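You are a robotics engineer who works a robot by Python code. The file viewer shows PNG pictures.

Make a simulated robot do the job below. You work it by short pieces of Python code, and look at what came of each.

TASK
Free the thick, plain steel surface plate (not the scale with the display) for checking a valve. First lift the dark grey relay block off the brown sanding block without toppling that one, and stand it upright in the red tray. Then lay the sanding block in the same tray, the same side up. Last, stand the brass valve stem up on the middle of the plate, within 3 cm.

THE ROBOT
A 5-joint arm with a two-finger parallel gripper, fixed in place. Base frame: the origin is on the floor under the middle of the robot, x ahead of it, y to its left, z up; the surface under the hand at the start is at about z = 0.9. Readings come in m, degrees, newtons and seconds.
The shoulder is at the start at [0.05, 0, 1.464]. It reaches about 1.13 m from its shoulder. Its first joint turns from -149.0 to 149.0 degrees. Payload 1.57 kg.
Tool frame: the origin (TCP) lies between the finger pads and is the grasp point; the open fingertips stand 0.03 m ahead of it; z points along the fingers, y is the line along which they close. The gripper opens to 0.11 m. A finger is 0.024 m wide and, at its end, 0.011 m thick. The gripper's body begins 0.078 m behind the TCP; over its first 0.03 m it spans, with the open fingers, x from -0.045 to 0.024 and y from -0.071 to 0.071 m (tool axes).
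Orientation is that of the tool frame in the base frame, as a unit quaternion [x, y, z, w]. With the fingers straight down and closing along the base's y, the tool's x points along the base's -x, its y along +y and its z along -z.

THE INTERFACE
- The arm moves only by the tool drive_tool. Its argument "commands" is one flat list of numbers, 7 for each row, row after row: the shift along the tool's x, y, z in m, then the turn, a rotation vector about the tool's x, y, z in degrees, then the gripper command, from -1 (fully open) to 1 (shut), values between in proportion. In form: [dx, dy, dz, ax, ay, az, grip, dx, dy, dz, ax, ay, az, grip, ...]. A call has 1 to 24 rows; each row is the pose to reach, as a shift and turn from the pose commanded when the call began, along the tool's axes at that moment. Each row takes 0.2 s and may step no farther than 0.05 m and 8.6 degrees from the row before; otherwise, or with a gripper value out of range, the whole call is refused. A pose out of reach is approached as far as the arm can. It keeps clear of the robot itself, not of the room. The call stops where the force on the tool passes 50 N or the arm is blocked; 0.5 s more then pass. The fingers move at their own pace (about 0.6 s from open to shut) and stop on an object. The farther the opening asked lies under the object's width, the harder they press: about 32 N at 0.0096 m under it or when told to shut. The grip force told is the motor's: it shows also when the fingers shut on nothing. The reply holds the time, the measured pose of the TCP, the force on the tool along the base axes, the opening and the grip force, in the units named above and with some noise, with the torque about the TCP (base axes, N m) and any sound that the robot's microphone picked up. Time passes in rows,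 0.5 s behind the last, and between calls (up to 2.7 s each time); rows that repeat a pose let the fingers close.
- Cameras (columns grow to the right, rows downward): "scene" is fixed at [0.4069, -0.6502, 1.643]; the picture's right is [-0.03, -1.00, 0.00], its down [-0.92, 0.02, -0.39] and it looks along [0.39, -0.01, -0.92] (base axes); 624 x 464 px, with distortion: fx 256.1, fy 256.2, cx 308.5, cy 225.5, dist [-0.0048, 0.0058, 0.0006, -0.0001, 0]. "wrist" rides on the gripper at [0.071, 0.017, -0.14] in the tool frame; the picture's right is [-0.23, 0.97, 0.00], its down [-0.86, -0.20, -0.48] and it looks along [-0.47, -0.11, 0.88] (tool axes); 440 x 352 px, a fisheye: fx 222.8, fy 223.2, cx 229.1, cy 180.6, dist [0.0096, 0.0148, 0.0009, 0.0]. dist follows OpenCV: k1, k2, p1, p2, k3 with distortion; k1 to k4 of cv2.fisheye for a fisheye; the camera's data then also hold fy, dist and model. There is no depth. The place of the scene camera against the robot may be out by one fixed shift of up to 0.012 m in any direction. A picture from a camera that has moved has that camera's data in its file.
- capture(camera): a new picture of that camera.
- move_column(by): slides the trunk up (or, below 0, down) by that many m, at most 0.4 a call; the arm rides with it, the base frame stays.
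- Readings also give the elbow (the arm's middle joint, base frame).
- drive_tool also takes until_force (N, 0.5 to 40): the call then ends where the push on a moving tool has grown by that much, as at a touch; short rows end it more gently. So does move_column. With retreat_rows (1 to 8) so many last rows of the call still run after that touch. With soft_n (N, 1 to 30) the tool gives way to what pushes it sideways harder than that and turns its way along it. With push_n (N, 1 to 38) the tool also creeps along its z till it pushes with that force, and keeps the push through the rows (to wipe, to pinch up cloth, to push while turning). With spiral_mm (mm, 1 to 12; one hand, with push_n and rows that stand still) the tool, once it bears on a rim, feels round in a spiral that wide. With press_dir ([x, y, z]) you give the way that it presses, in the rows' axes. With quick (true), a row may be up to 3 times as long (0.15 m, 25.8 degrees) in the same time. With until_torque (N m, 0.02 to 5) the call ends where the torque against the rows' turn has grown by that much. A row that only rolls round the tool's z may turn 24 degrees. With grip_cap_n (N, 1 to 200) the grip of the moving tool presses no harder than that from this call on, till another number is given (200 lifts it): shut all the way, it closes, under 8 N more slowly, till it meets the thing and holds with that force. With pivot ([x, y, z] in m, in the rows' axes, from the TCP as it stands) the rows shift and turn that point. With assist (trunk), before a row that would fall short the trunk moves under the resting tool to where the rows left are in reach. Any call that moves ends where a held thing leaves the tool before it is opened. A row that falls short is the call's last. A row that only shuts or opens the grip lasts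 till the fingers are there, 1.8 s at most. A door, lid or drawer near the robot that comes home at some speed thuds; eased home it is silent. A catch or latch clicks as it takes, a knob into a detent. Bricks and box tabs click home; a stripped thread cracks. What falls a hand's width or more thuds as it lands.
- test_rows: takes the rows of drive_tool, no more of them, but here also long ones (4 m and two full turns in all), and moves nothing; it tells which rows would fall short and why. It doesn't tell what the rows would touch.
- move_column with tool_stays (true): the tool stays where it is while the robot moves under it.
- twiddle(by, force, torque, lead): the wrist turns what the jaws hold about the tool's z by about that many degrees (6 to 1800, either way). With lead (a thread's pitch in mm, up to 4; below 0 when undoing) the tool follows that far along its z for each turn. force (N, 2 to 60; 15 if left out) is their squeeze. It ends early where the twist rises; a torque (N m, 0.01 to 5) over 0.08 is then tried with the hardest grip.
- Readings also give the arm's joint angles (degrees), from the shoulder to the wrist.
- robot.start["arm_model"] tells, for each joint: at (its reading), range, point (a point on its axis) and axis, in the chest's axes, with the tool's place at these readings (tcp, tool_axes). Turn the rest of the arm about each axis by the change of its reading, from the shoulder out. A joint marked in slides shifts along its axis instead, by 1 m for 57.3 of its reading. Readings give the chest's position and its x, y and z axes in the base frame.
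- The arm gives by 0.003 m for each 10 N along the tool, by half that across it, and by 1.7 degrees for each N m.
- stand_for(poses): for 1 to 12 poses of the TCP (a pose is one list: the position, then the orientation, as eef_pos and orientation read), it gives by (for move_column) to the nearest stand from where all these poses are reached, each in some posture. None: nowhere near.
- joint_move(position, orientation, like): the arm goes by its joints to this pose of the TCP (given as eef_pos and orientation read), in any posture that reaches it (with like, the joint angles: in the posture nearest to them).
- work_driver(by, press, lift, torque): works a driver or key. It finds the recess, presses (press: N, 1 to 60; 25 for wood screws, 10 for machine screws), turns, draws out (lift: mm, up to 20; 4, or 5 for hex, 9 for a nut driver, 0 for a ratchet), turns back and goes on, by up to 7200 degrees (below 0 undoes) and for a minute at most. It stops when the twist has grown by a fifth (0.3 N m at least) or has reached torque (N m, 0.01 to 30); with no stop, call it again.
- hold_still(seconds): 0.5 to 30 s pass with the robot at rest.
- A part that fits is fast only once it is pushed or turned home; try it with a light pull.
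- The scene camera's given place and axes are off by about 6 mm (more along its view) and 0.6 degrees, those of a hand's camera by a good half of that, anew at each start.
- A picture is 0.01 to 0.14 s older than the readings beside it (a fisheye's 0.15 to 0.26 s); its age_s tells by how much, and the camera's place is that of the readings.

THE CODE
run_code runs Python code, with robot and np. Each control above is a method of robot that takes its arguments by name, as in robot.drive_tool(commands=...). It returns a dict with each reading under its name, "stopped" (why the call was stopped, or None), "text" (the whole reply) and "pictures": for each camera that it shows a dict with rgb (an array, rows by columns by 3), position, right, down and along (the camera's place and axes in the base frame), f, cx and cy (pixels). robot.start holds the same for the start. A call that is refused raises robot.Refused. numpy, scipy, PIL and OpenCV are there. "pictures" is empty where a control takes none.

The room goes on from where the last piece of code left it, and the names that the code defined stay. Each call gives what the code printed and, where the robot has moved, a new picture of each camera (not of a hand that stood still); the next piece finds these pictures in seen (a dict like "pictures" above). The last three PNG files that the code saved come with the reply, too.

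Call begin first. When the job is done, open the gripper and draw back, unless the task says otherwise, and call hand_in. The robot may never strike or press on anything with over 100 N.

Request:
begin()

```text
The code runs in /workdir/runs/start0.
t: 0.0
eef_pos: [0.3294, -0.4885, 1.2254]
orientation: [0.0, 1.0, 0.0, 0.001]
force: [0.6, -0.2, 0.3]
wrist_torque: [0.04, 0.02, -0.02]
width: 0.11
finger_force: 0.1
joint angles: [60.2, 0.0, 0.0, 2.5, 0.0, -90.0, -60.2]
elbow: [0.2806, -0.4007, 1.4635]
trunk travel left (down, up): [-0.959, 0.011]
chest position: [0.0006, 0.0006, 1.4621]
chest axes: [[1.0, 0.0, 0.0], [0.0, 1.0, 0.0], [0.0, 0.0, 1.0]]
at 0 s; pictures: scene, wrist
```

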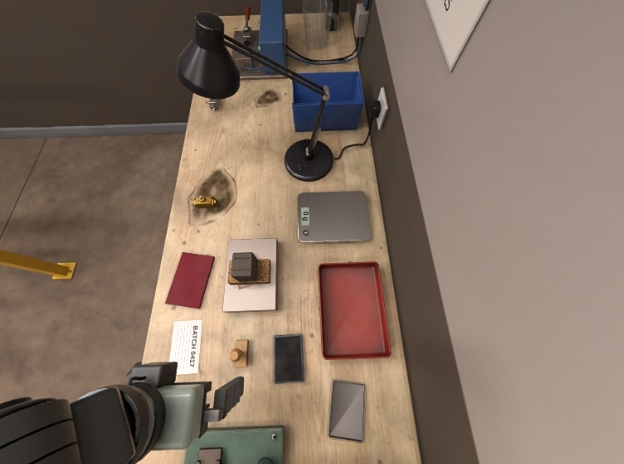

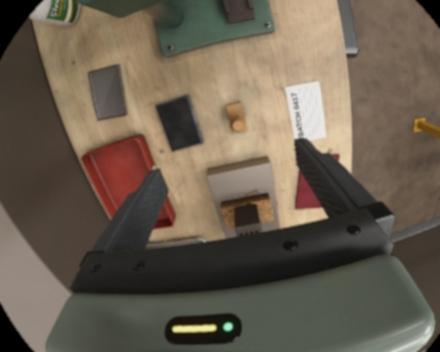

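```python
import json
from PIL import Image
s=robot.start
for k,v in s.items():
    if k!='pictures': print(k,':',v)
for c,p in s['pictures'].items():
    print(c,{k:v for k,v in p.items() if k!='rgb'})
im=Image.fromarray(s['pictures']['scene']['rgb'])
im.crop((150,160,410,400)).resize((1300,1200),Image.BICUBIC).save('a.png')
Image.fromarray(s['pictures']['wrist']['rgb']).resize((1320,1056),Image.BICUBIC).save('b.png')
```

```text
stopped : None
text : t: 0.0
eef_pos: [0.3294, -0.4885, 1.2254]
orientation: [0.0, 1.0, 0.0, 0.001]
force: [0.6, -0.2, 0.3]
wrist_torque: [0.04, 0.02, -0.02]
width: 0.11
finger_force: 0.1
joint angles: [60.2, 0.0, 0.0, 2.5, 0.0, -90.0, -60.2]
elbow: [0.2806, -0.4007, 1.4635]
trunk travel left (down, up): [-0.959, 0.011]
chest position: [0.0006, 0.0006, 1.4621]
chest axes: [[1.0, 0.0, 0.0], [0.0, 1.0, 0.0], [0.0, 0.0, 1.0]]
t : 0.0
eef_pos : [0.3294, -0.4885, 1.2254]
orientation : [0.0, 1.0, 0.0, 0.001]
force : [0.6, -0.2, 0.3]
wrist_torque : [0.04, 0.02, -0.02]
width : 0.11
finger_force : 0.1
joint angles : [60.2, 0.0, 0.0, 2.5, 0.0, -90.0, -60.2]
elbow : [0.2806, -0.4007, 1.4635]
trunk travel left (down, up) : [-0.959, 0.011]
chest position : [0.0006, 0.0006, 1.4621]
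chest axes : [[1.0, 0.0, 0.0], [0.0, 1.0, 0.0], [0.0, 0.0, 1.0]]
arm_model : {'at': [60.23, 0.01, 0.0, 2.48, 0.0, -90.0, -60.23], 'range': [[-147.0, 147.0], [0.0, 0.0], [0.0, 0.0], [0.0, 22.0], [-164.0, 164.0], [-115.0, 115.0], [-172.0, 172.0]], 'point': [[0.05, 0.0, -0.1098], [0.05, 0.0, 0.0002], [0.2486, -0.3472, 0.0002], [0.28, -0.4021, 0.0002], [0.28, -0.4021, 0.0002], [0.3297, -0.4889, 0.0002], [0.3297, -0.4889, -0.0648]], 'axis': [[0.0, 0.0, -1.0], [0.0, 0.0, 0.0], [0.0, 0.0, 0.0], [0.4965, -0.868, 0.0], [0.4965, -0.868, 0.0], [-0.868, -0.4965, 0.0001], [-0.0001, 0.0, -1.0]], 'slides': [False, False, False, True, False, False, False], 'tcp': [0.3297, -0.4889, -0.2378], 'tool_axes': [[-1.0, -0.0001, 0.0001], [-0.0001, 1.0, 0.0], [-0.0001, 0.0, -1.0]]}
scene {'position': array([ 0.4069, -0.6502,  1.643 ]), 'right': array([-0.0255, -0.9997,  0.    ]), 'down': array([-0.9204,  0.0235, -0.3902]), 'along': array([ 0.3901, -0.01  , -0.9207]), 'f': 256.1, 'cx': 308.5, 'cy': 225.5, 'fy': 256.2, 'dist': array([-0.0048,  0.0058,  0.0006, -0.0001,  0.    ]), 'model': 'radial', 'age_s': 0.115}
wrist {'position': array([ 0.2579, -0.474 ,  1.3654]), 'right': array([ 2.276e-01,  9.738e-01, -5.000e-04]), 'down': array([ 0.8548, -0.1996,  0.4791]), 'along': array([ 0.4664, -0.1095, -0.8778]), 'f': 222.8, 'cx': 229.1, 'cy': 180.6, 'fy': 223.2, 'dist': array([0.0096, 0.0148, 0.0009, 0.    ]), 'model': 'fisheye', 'age_s': 0.188}
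at 0 s; pictures: a.png, b.png
```

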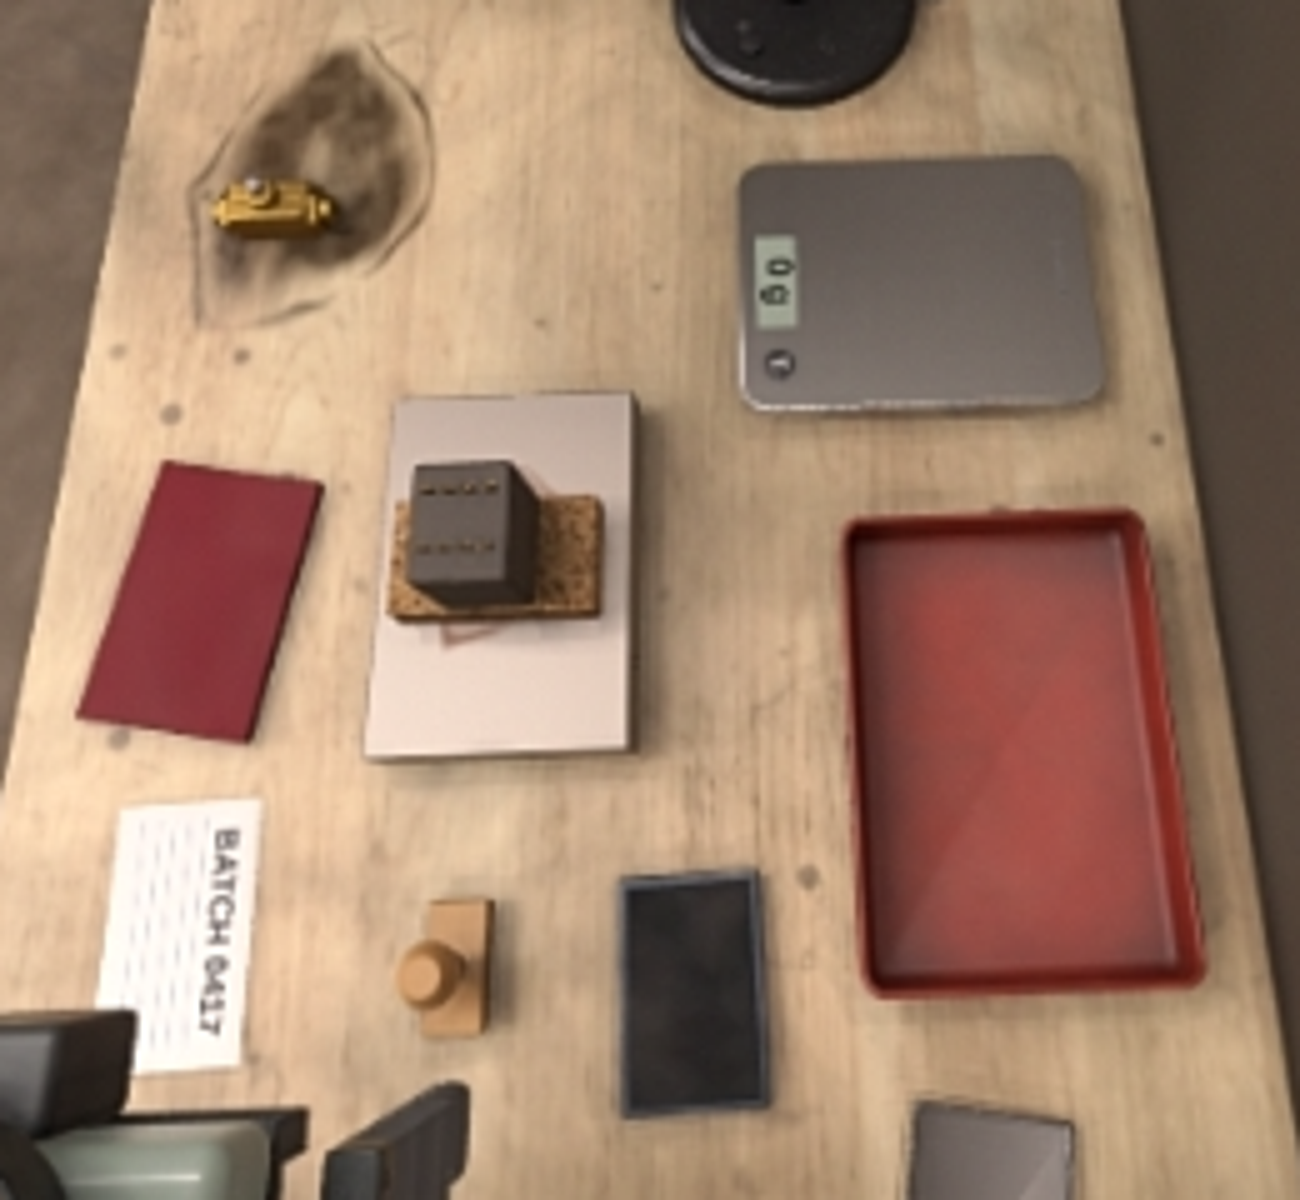

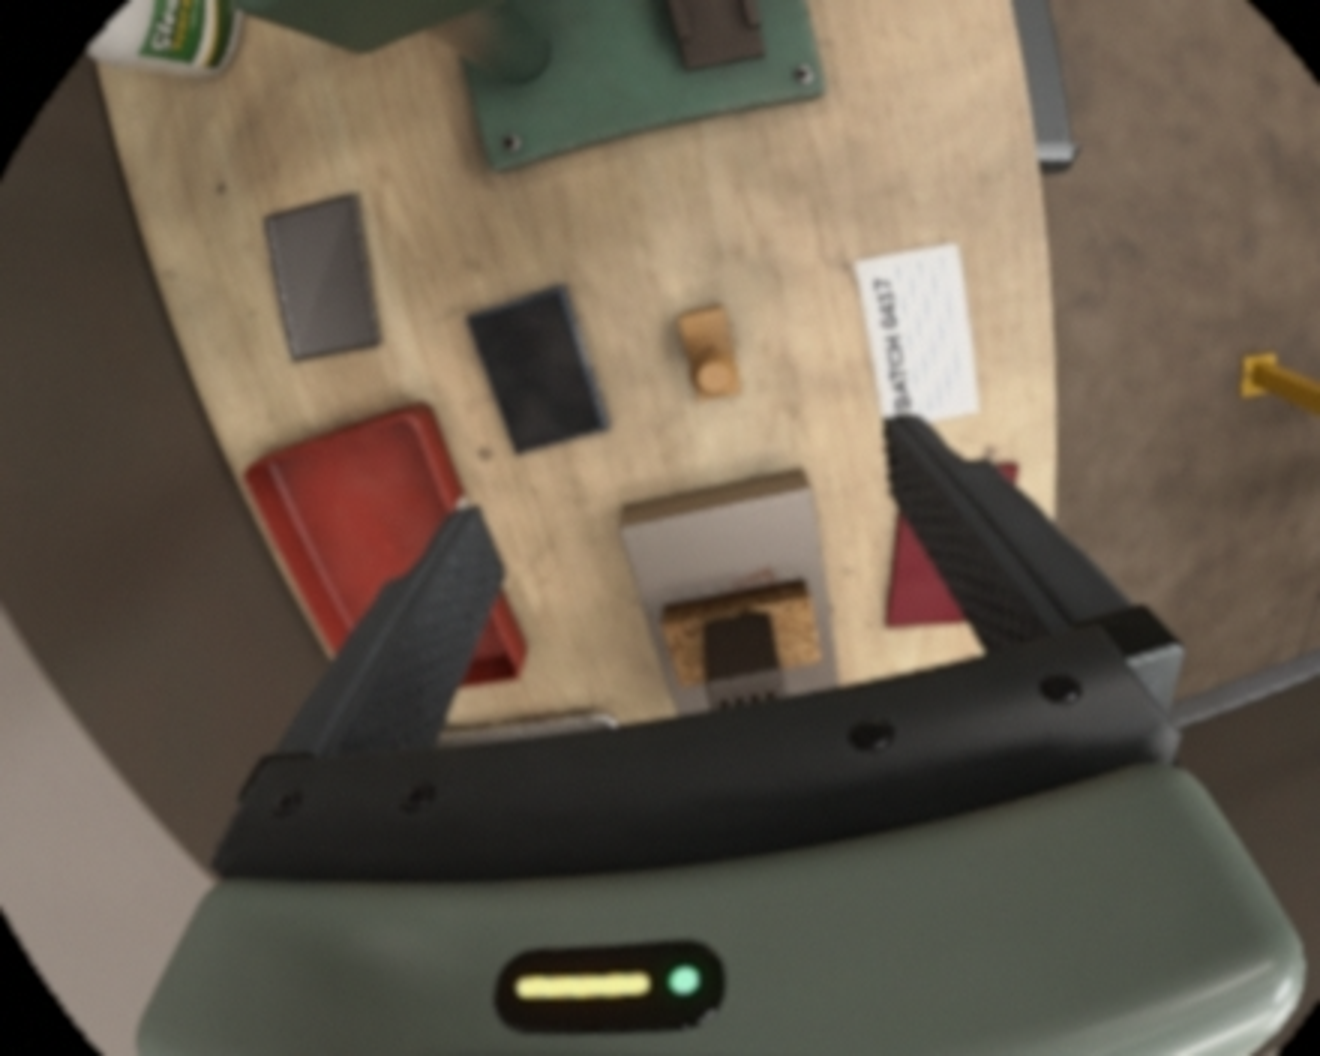

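```python
import cv2
from scipy.spatial.transform import Rotation as R, Slerp
def camR(p): return np.array([p['right'],p['down'],p['along']],float)
def Kof(p): return np.array([[p['f'],0,p['cx']],[0,p['fy'],p['cy']],[0,0,1.]])
def ray(p,uv):
    uv=np.array(uv,float).reshape(-1,1,2)
    if p['model']=='fisheye': n=cv2.fisheye.undistortPoints(uv,Kof(p),np.array(p['dist'],float).reshape(4,1))
    else: n=cv2.undistortPoints(uv,Kof(p),np.array(p['dist'],float))
    n=n.reshape(-1,2); d=np.c_[n,np.ones(len(n))]@camR(p)
    return d/np.linalg.norm(d,axis=1)[:,None]
def onz(p,uv,z):
    d=ray(p,uv); o=np.array(p['position'])
    return o+d*((z-o[2])/d[:,2])[:,None]
def proj(p,X):
    X=(np.array(X,float).reshape(-1,3)-p['position'])@camR(p).T
    if p['model']=='fisheye':
        r=np.hypot(X[:,0],X[:,1]); th=np.arctan2(r,X[:,2]); k=p['dist']
        td=th*(1+k[0]*th**2+k[1]*th**4+k[2]*th**6+k[3]*th**8)
        return np.c_[p['f']*td*X[:,0]/r+p['cx'],p['fy']*td*X[:,1]/r+p['cy']]
    return cv2.projectPoints(X,np.zeros(3),np.zeros(3),Kof(p),np.array(p['dist'],float))[0].reshape(-1,2)
def tri(obs):
    A=np.zeros((3,3));b=np.zeros(3)
    for p,uv in obs:
        d=ray(p,uv)[0];M=np.eye(3)-np.outer(d,d);A+=M;b+=M@p['position']
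    X=np.linalg.solve(A,b)
    return X,[np.round(proj(p,X)[0]-uv,1) for p,uv in obs]
def zoom(p,box,s,name,pts=None):
    x0,y0,x1,y1=box
    im=np.array(Image.fromarray(p['rgb']).crop(box).resize(((x1-x0)*s,(y1-y0)*s),Image.BICUBIC))
    if pts is not None:
        for u,v in pts: cv2.circle(im,(int((u-x0+.5)*s),int((v-y0+.5)*s)),3,(0,255,0),-1)
    Image.fromarray(im).save(name)
def unz(box,s,uv): return np.array(uv,float)/s+np.array(box[:2])-0.5
np.set_printoptions(precision=4,suppress=True)
S0=s['pictures']['scene'];W0=s['pictures']['wrist']
sb=(150,160,410,400)
a=lambda uv:unz(sb,5,uv); b=lambda uv:unz((0,0),3,uv)
for n,u1,u2 in [('plate nl',(364,752),(812,487)),('plate nr',(628,748),(622,525)),('pad',(620,1115),(566,286)),('pad2',(770,1106),(470,316)),('pad3',(758,870),(518,452)),('paper',(262,799),(884,424)),('paper',(241,1066),(856,262)),('stamp',(425,977),(714,378)),('tray',(866,996),(428,404)),('tray',(1203,985),(247,468)),('cork',(388,612),(808,593)),('cork',(600,610),(665,617)),('relay',(407,580),(780,675)),('relay',(503,580),(707,686)),('dot',(808,877),(485,453))]:
    print(n,tri([(S0,a(u1)),(W0,b(u2))]))
print('valve',onz(S0,a((275,215)),0.92))
print('tray',onz(S0,a([(842,515),(1142,510),(1205,985),(865,998)]),0.93))
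print('plate',onz(S0,a([(394,397),(632,392),(628,748),(364,752)]),0.93))
print('lampbase',onz(S0,[(309,160)],0.92))
zoom(S0,(180,180,230,220),20,'a.png')
zoom(S0,(215,235,285,315),14,'b.png')
zoom(S0,(150,0,400,200),5,'c.png')
```

```text
plate nl (array([ 0.4695, -0.4268,  0.9266]), [array([1.7, 1. ]), array([2.2, 0.9])])
plate nr (array([ 0.466 , -0.5678,  0.9331]), [array([1.6, 1.5]), array([2.3, 1.3])])
pad (array([ 0.2939, -0.5639,  0.907 ]), [array([1.2, 2.3]), array([2.1, 1.8])])
pad2 (array([ 0.2951, -0.6378,  0.9031]), [array([1.2, 2.3]), array([2. , 1.8])])
pad3 (array([ 0.4035, -0.6348,  0.9034]), [array([1.6, 2.1]), array([2.4, 1.7])])
paper (array([ 0.4506, -0.357 ,  0.8787]), [array([1.7, 0.8]), array([2. , 0.7])])
paper (array([ 0.3207, -0.3633,  0.8826]), [array([1. , 0.6]), array([1.3, 0.6])])
stamp (array([ 0.3635, -0.4792,  0.9718]), [array([1.4, 1.4]), array([2.2, 1.2])])
tray (array([ 0.3448, -0.6871,  0.9148]), [array([1. , 1.7]), array([1.6, 1.3])])
tray (array([ 0.3449, -0.8533,  0.9351]), [array([1.6, 2.7]), array([2. , 1.7])])
cork (array([ 0.5363, -0.4441,  0.9615]), [array([2.1, 1.1]), array([2.6, 1. ])])
cork (array([ 0.5358, -0.5533,  0.9556]), [array([1.4, 1. ]), array([1.8, 0.9])])
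relay (array([ 0.5356, -0.476 ,  1.0448]), [array([1.8, 0.9]), array([2.2, 0.9])])
relay (array([ 0.5334, -0.5217,  1.0459]), [array([2. , 1.3]), array([2.6, 1.2])])
dot (array([ 0.3989, -0.6614,  0.9007]), [array([1.7, 2.3]), array([2.5, 1.8])])
valve [[ 0.8014 -0.3284  0.92  ]]
tray [[ 0.5939 -0.6818  0.93  ]
 [ 0.5925 -0.8532  0.93  ]
 [ 0.3505 -0.8528  0.93  ]
 [ 0.349  -0.6835  0.93  ]]
plate [[ 0.6721 -0.4196  0.93  ]
 [ 0.6716 -0.5604  0.93  ]
 [ 0.4703 -0.5631  0.93  ]
 [ 0.4718 -0.423   0.93  ]]
lampbase [[ 0.9579 -0.666   0.92  ]]
at 0 s; pictures: a.png, b.png, c.png
```

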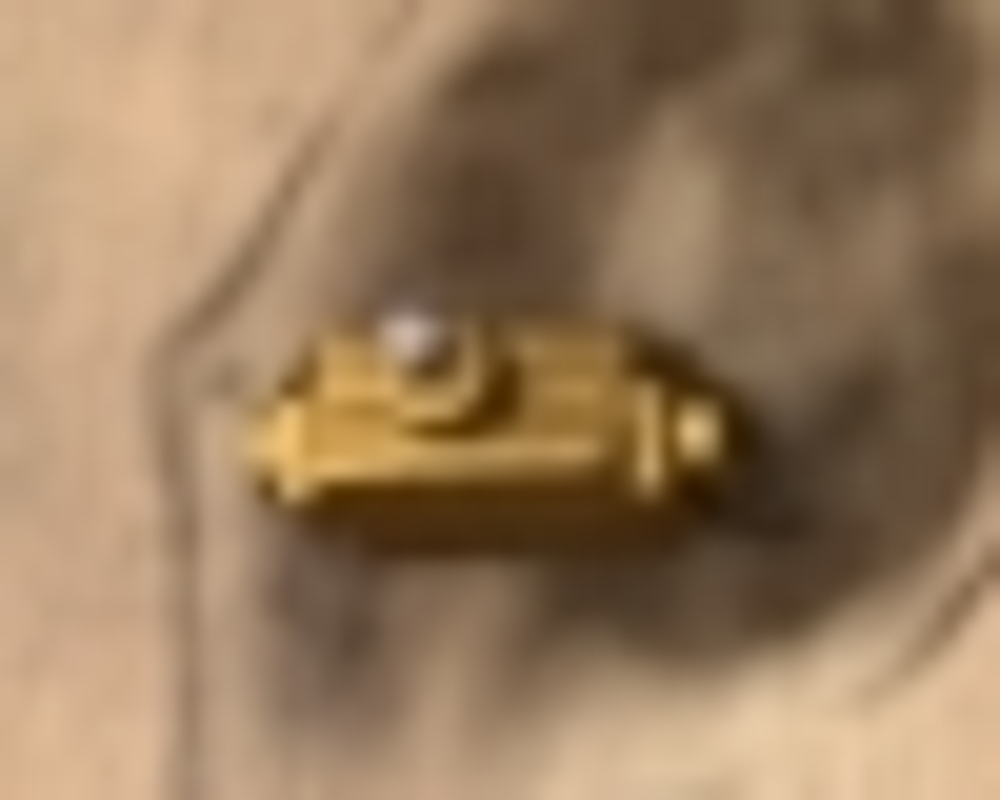

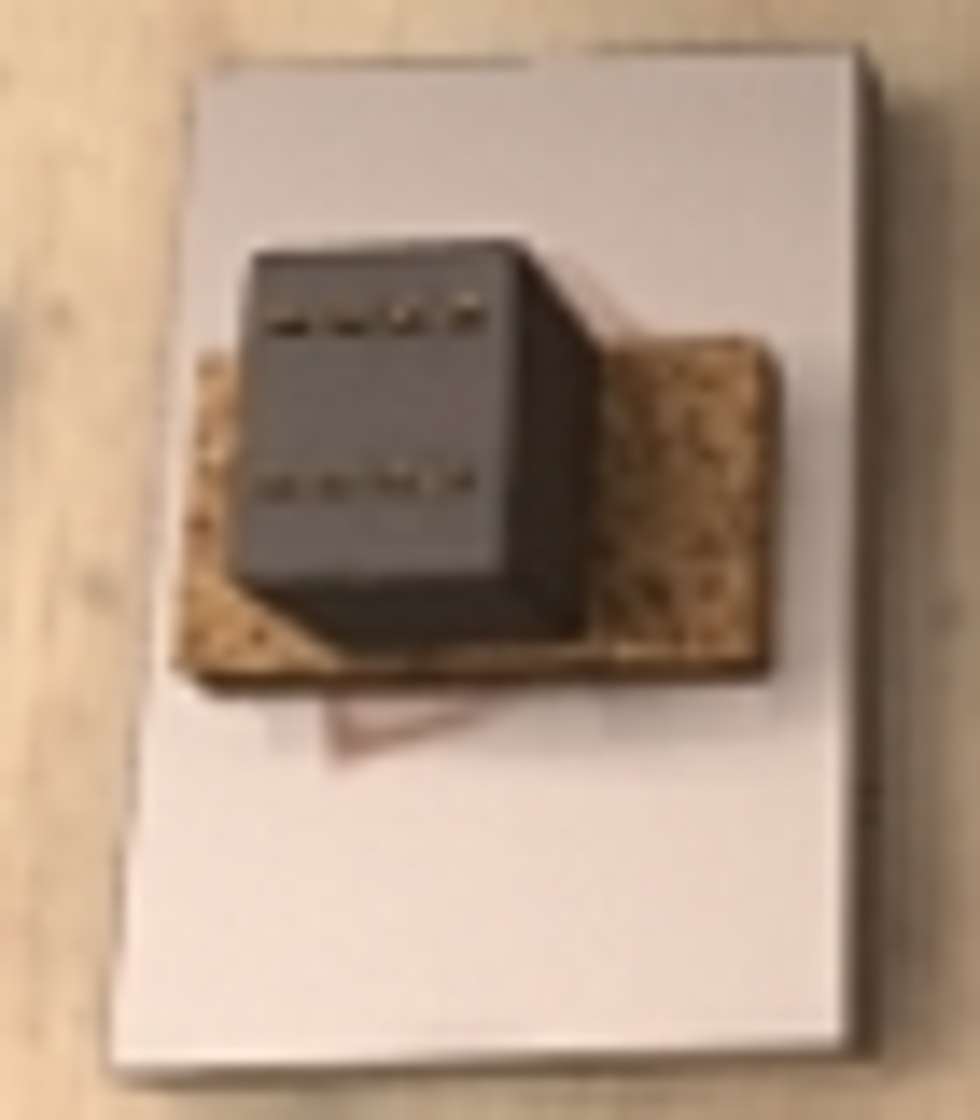

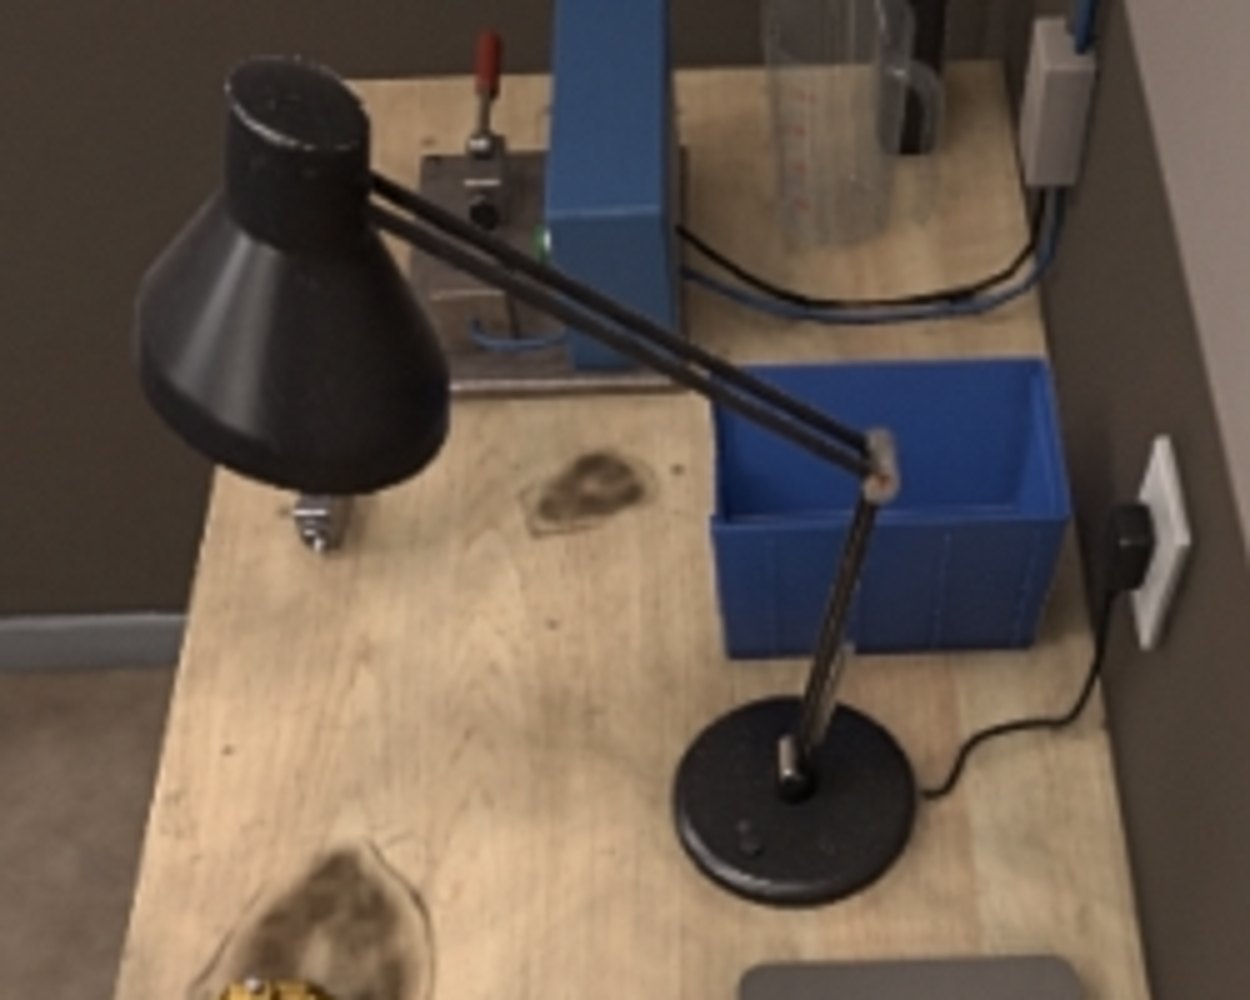

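```python
cur={'p':np.array(s['eef_pos']),'R':R.from_quat(s['orientation']),'g':-1.0}
def Rdown(yaw): return R.from_euler('z',yaw,degrees=True)*R.from_quat([0,1,0,0])
def rel(p,Rr,g):
    return list(cur['R'].inv().apply(np.array(p)-cur['p']))+list(np.degrees((cur['R'].inv()*Rr).as_rotvec()))+[g]
for p in [(0.33,-0.4885,1.20),(0.33,-0.4885,1.15),(0.33,-0.4885,1.0),(0.56,-0.49,1.225)]:
    print(p,robot.test_rows(commands=[float(x) for x in rel(p,Rdown(0),-1)])['text'])
for p in [(0.56,-0.49,1.02),(0.42,-0.76,0.96),(0.53,-0.76,0.93),(0.55,-0.77,0.93),(0.8,-0.33,0.92)]:
    print(p,robot.stand_for(poses=[list(p)+[0,1,0,0]])['text'])
```

```text
(0.33, -0.4885, 1.2) would fall short: row 1 (row 1: the arm can't take that pose from this posture; short by 0.025 m and 0.0 degrees; no clear posture reaches the last pose from here; with assist the robot looks for a place from which the rows are in reach)
(0.33, -0.4885, 1.15) would fall short: row 1 (row 1: the arm can't take that pose from this posture; short by 0.075 m and 0.0 degrees; no clear posture reaches the last pose from here; with assist the robot looks for a place from which the rows are in reach)
(0.33, -0.4885, 1.0) would fall short: row 1 (row 1: the arm can't take that pose from this posture; short by 0.225 m and 0.0 degrees; no clear posture reaches the last pose from here; with assist the robot looks for a place from which the rows are in reach)
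(0.56, -0.49, 1.225) every row is in reach
(0.56, -0.49, 1.02) by: None
(0.42, -0.76, 0.96) by: None
(0.53, -0.76, 0.93) by: None
(0.55, -0.77, 0.93) by: None
(0.8, -0.33, 0.92) by: None
at 0 s; pictures: scene, wrist
```

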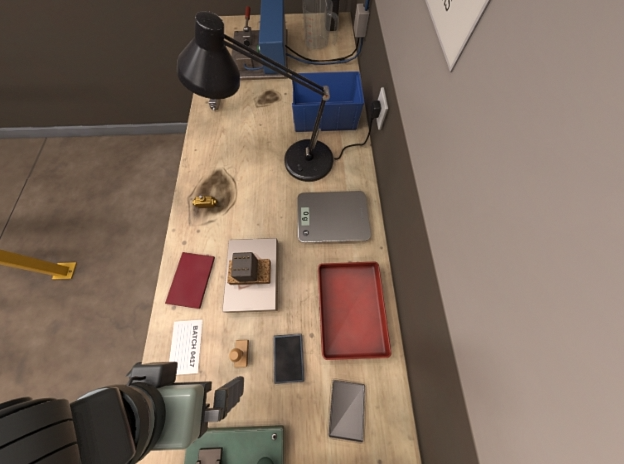

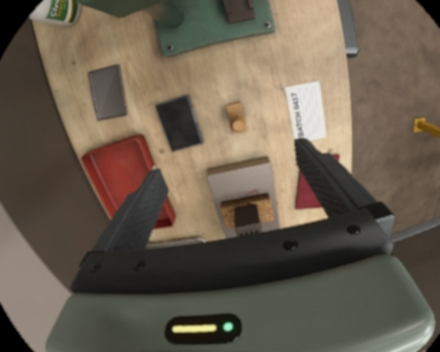

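```python
log=[]
def upd(r):
    cur['meas']=np.array(r['eef_pos']); cur['last']=r
def show(r):
    print('pos',r['eef_pos'],'q',r['orientation'],'F',r['force'],'T',r['wrist_torque'],'w',r['width'],'ff',r['finger_force'],'stop',r['stopped'])
    print('   J',r['joint angles'],'chest',r['chest position'], [l for l in r['text'].split('\n') if 'sound' in l or 'short' in l or 'heard' in l])
def go(p=None,Rr=None,g=None,step=0.025,astep=6,hold=1,verbose=True,**kw):
    p=cur['p'].copy() if p is None else np.array(p,float); Rr=cur['R'] if Rr is None else Rr; g=cur['g'] if g is None else g
    p0,R0=cur['p'].copy(),cur['R']
    n=max(1,int(np.ceil(np.linalg.norm(p-p0)/step)),int(np.ceil(np.degrees((R0.inv()*Rr).magnitude())/astep)))
    sl=Slerp([0,1],R.concatenate([R0,Rr]))
    W=[(p0+(p-p0)*i/n,sl(i/n)) for i in range(1,n+1)]+[(p,Rr)]*hold
    while W:
        ch,W=W[:24],W[24:]
        cmd=[float(x) for pp,rr in ch for x in rel(pp,rr,g)]
        r=robot.drive_tool(commands=cmd,**kw); upd(r); cur['g']=g
        if r['stopped']:
            cur['p']=np.array(r['eef_pos']);cur['R']=R.from_quat(r['orientation']);break
        cur['p'],cur['R']=ch[-1]
    if verbose: show(r)
    return r
r=go((0.50,-0.49,1.2254),Rdown(0))
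print(r['text'])
for z in [1.2254,1.2,1.15,1.1,1.05,1.0,0.95]:
    print(z,robot.stand_for(poses=[[0.56,-0.49,z,0,1,0,0]])['text'])
```

```text
pos [0.501, -0.4914, 1.2258] q [0.0, 1.0, 0.001, -0.001] F [0.2, -0.1, 0.2] T [0.04, -0.01, 0.02] w 0.11 ff 0.2 stop None
   J [47.4, 0.0, 0.0, 8.4, -0.1, -90.1, -47.4] chest [0.0007, 0.0006, 1.4621] []
t: 1.9
eef_pos: [0.501, -0.4914, 1.2258]
orientation: [0.0, 1.0, 0.001, -0.001]
force: [0.2, -0.1, 0.2]
wrist_torque: [0.04, -0.01, 0.02]
width: 0.11
finger_force: 0.2
joint angles: [47.4, 0.0, 0.0, 8.4, -0.1, -90.1, -47.4]
elbow: [0.4349, -0.4169, 1.4624]
joints allow a turn about the tool's z of: [220.0, -120.0]
trunk travel left (down, up): [-0.959, 0.011]
chest position: [0.0007, 0.0006, 1.4621]
chest axes: [[1.0, 0.0, -0.0001], [0.0, 1.0, 0.0], [0.0001, 0.0, 1.0]]
1.2254 by: 0.0
1.2 by: None
1.15 by: None
1.1 by: None
1.05 by: None
1.0 by: None
0.95 by: None
at 2 s; pictures: scene, wrist
```

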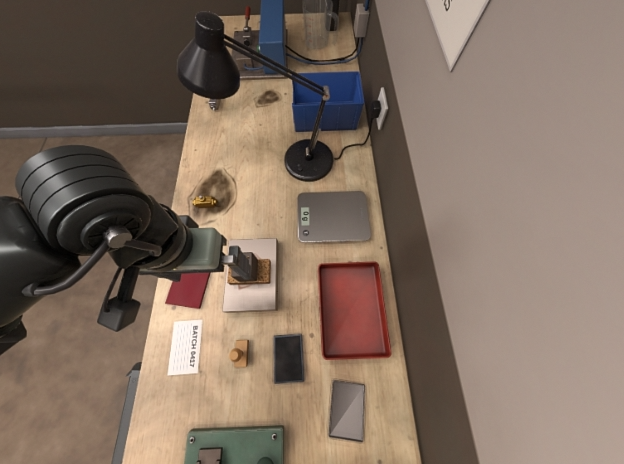

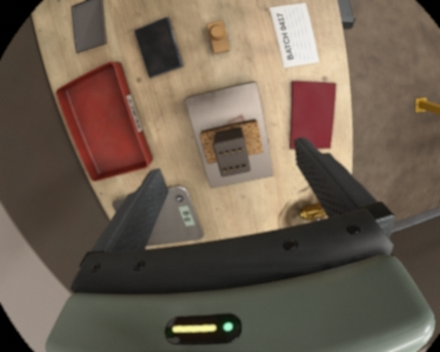

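```python
views={}
def snap(name,scene=False):
    r=robot.hold_still(seconds=0.5); upd(r)
    p=robot.capture(camera='wrist')['pictures']['wrist']; p['tcp']=np.array(r['eef_pos']);p['q']=np.array(r['orientation'])
    views[name]=p; return p
def col(by,verbose=True,**kw):
    z0=cur['last']['chest position'][2]
    r=robot.move_column(by=float(by),**kw); upd(r)
    if r['stopped']: cur['p']=cur['p']+[0,0,r['chest position'][2]-z0]
    else: cur['p']=cur['p']+[0,0,by]
    if verbose: show(r)
    return r
snap('A')
r=col(-0.07); print(r['text'])
snap('B')
zoom(views['A'],(30,0,370,260),4,'a.png')
zoom(views['B'],(30,0,370,260),4,'b.png')
```

```text
pos [0.501, -0.4904, 1.1554] q [0.0, 1.0, 0.0, 0.0] F [0.3, -0.4, 0.3] T [-0.01, -0.01, -0.01] w 0.11 ff 0.0 stop None
   J [47.5, 0.0, 0.0, 8.4, 0.0, -90.0, -47.5] chest [-0.0008, -0.0004, 1.3932] []
t: 3.7
eef_pos: [0.501, -0.4904, 1.1554]
orientation: [0.0, 1.0, 0.0, 0.0]
force: [0.3, -0.4, 0.3]
wrist_torque: [-0.01, -0.01, -0.01]
width: 0.11
finger_force: 0.0
joint angles: [47.5, 0.0, 0.0, 8.4, 0.0, -90.0, -47.5]
elbow: [0.4338, -0.4184, 1.3943]
trunk travel left (down, up): [-0.889, 0.081]
chest position: [-0.0008, -0.0004, 1.3932]
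chest axes: [[1.0, 0.0, 0.0], [0.0, 1.0, 0.0], [0.0, 0.0, 1.0]]
at 4 s; pictures: scene, wrist, a.png, b.png
```

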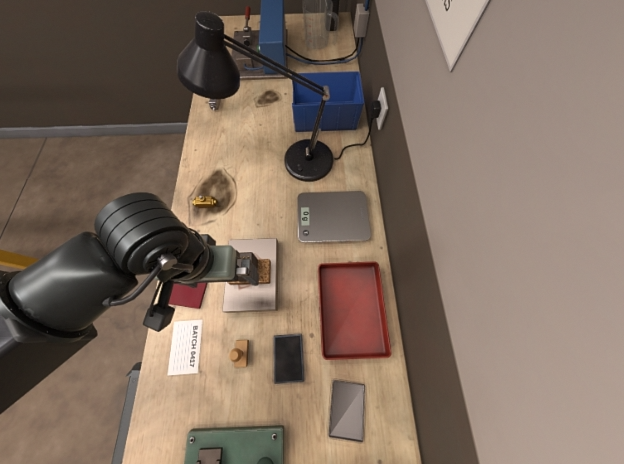

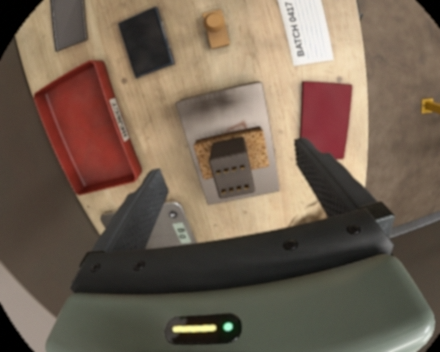

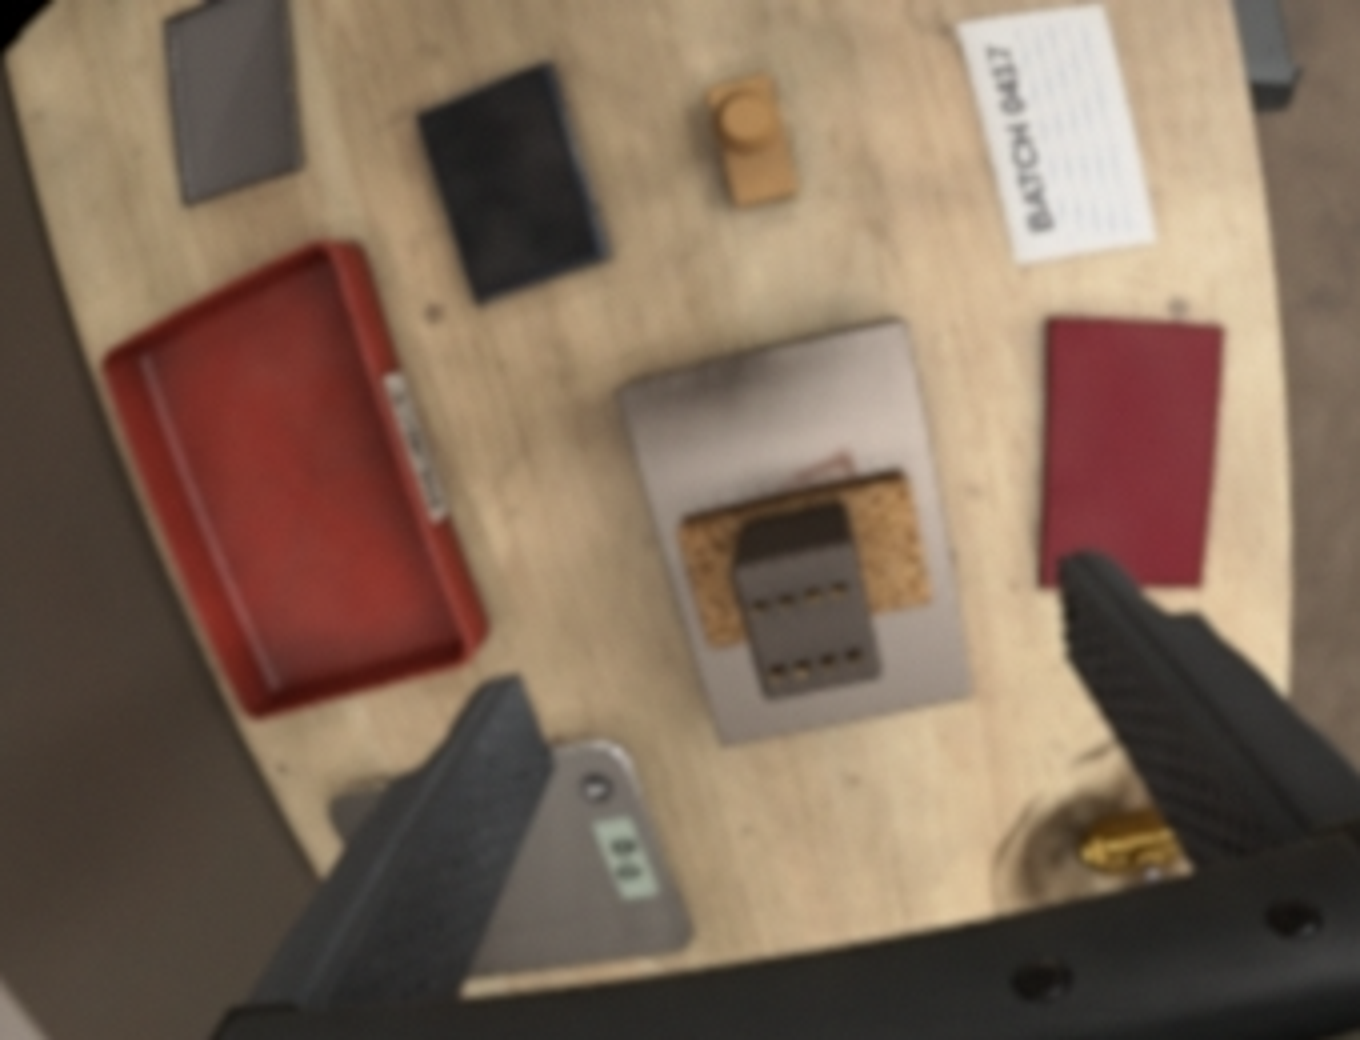

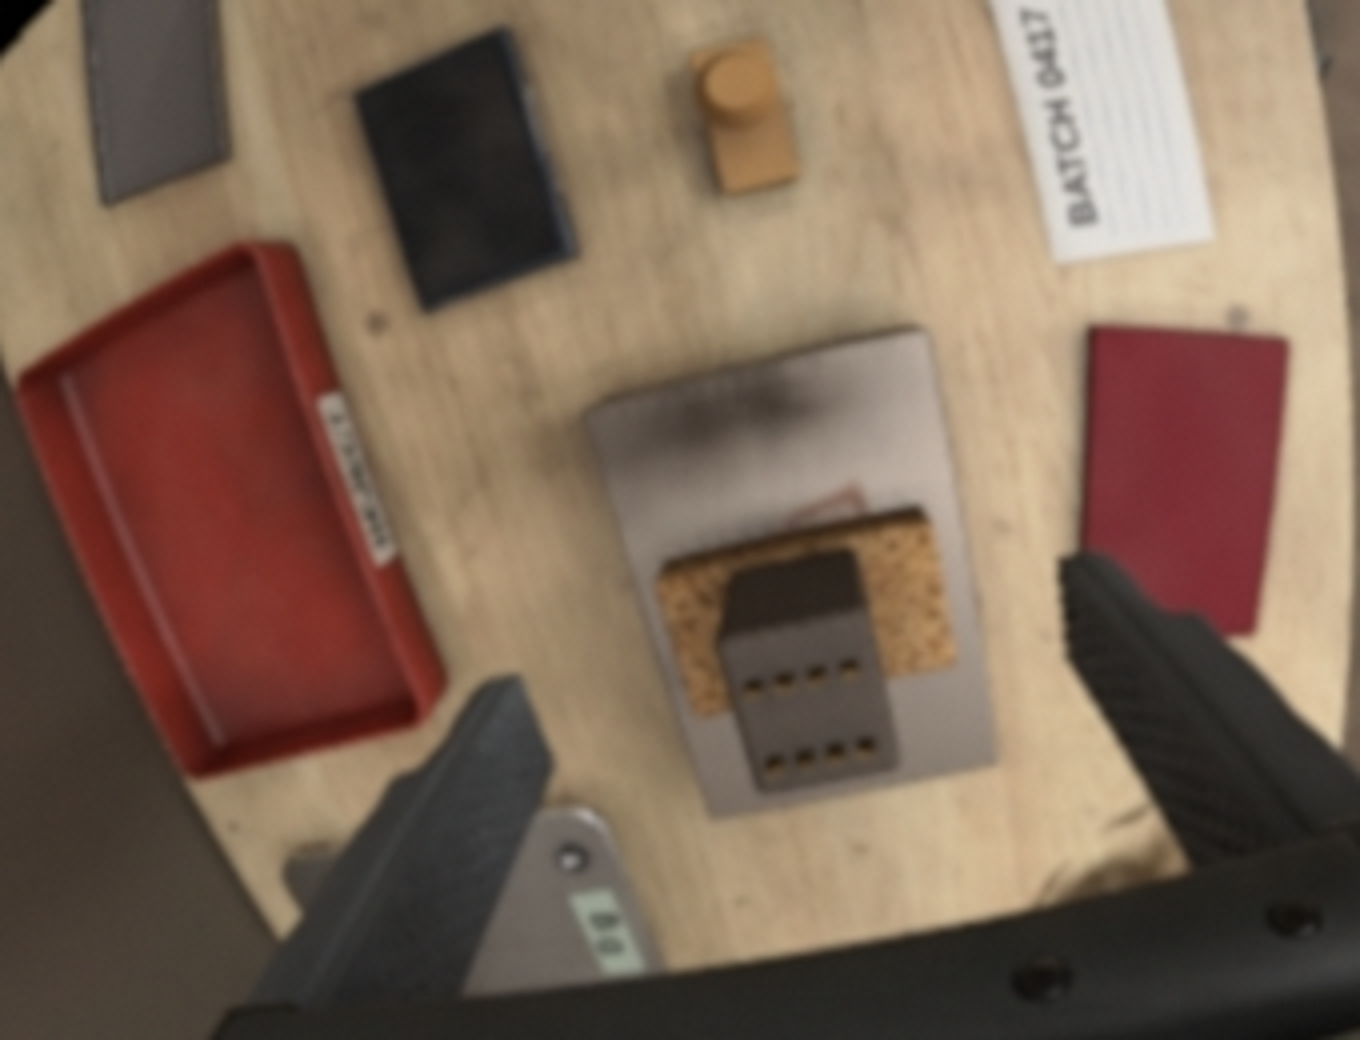

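```python
go((0.60,-0.495,cur['p'][2]),Rdown(0)); snap('C')
go((0.57,-0.495,cur['p'][2]),Rdown(-90)); snap('D')
go((0.57,-0.495,cur['p'][2]),Rdown(90)); snap('E')
for n,f in zip('CDE','abc'): zoom(views[n],(30,0,400,260),4,f+'.png')
```

```text
pos [0.5996, -0.4958, 1.1554] q [0.0, 1.0, 0.0, -0.001] F [0.1, -0.3, 0.2] T [0.04, -0.02, -0.01] w 0.11 ff 0.0 stop None
   J [42.0, 0.0, 0.0, 12.6, -0.1, -90.1, -42.0] chest [-0.0008, -0.0005, 1.3932] []
pos [0.5709, -0.4957, 1.1563] q [0.709, 0.706, -0.001, 0.001] F [-0.4, -0.6, 0.0] T [-0.01, 0.0, -0.02] w 0.11 ff 0.1 stop None
   J [43.6, 0.0, 0.0, 11.4, -0.2, -90.0, 46.7] chest [-0.0006, -0.0004, 1.3932] []
pos [0.5709, -0.4954, 1.1563] q [-0.707, 0.707, 0.0, -0.002] F [0.2, 0.1, 0.2] T [0.0, -0.02, -0.01] w 0.11 ff 0.0 stop None
   J [43.5, 0.0, 0.0, 11.4, -0.2, -90.1, -133.6] chest [-0.0006, -0.0004, 1.3932] []
at 17 s; pictures: scene, wrist, a.png, b.png, c.png
```

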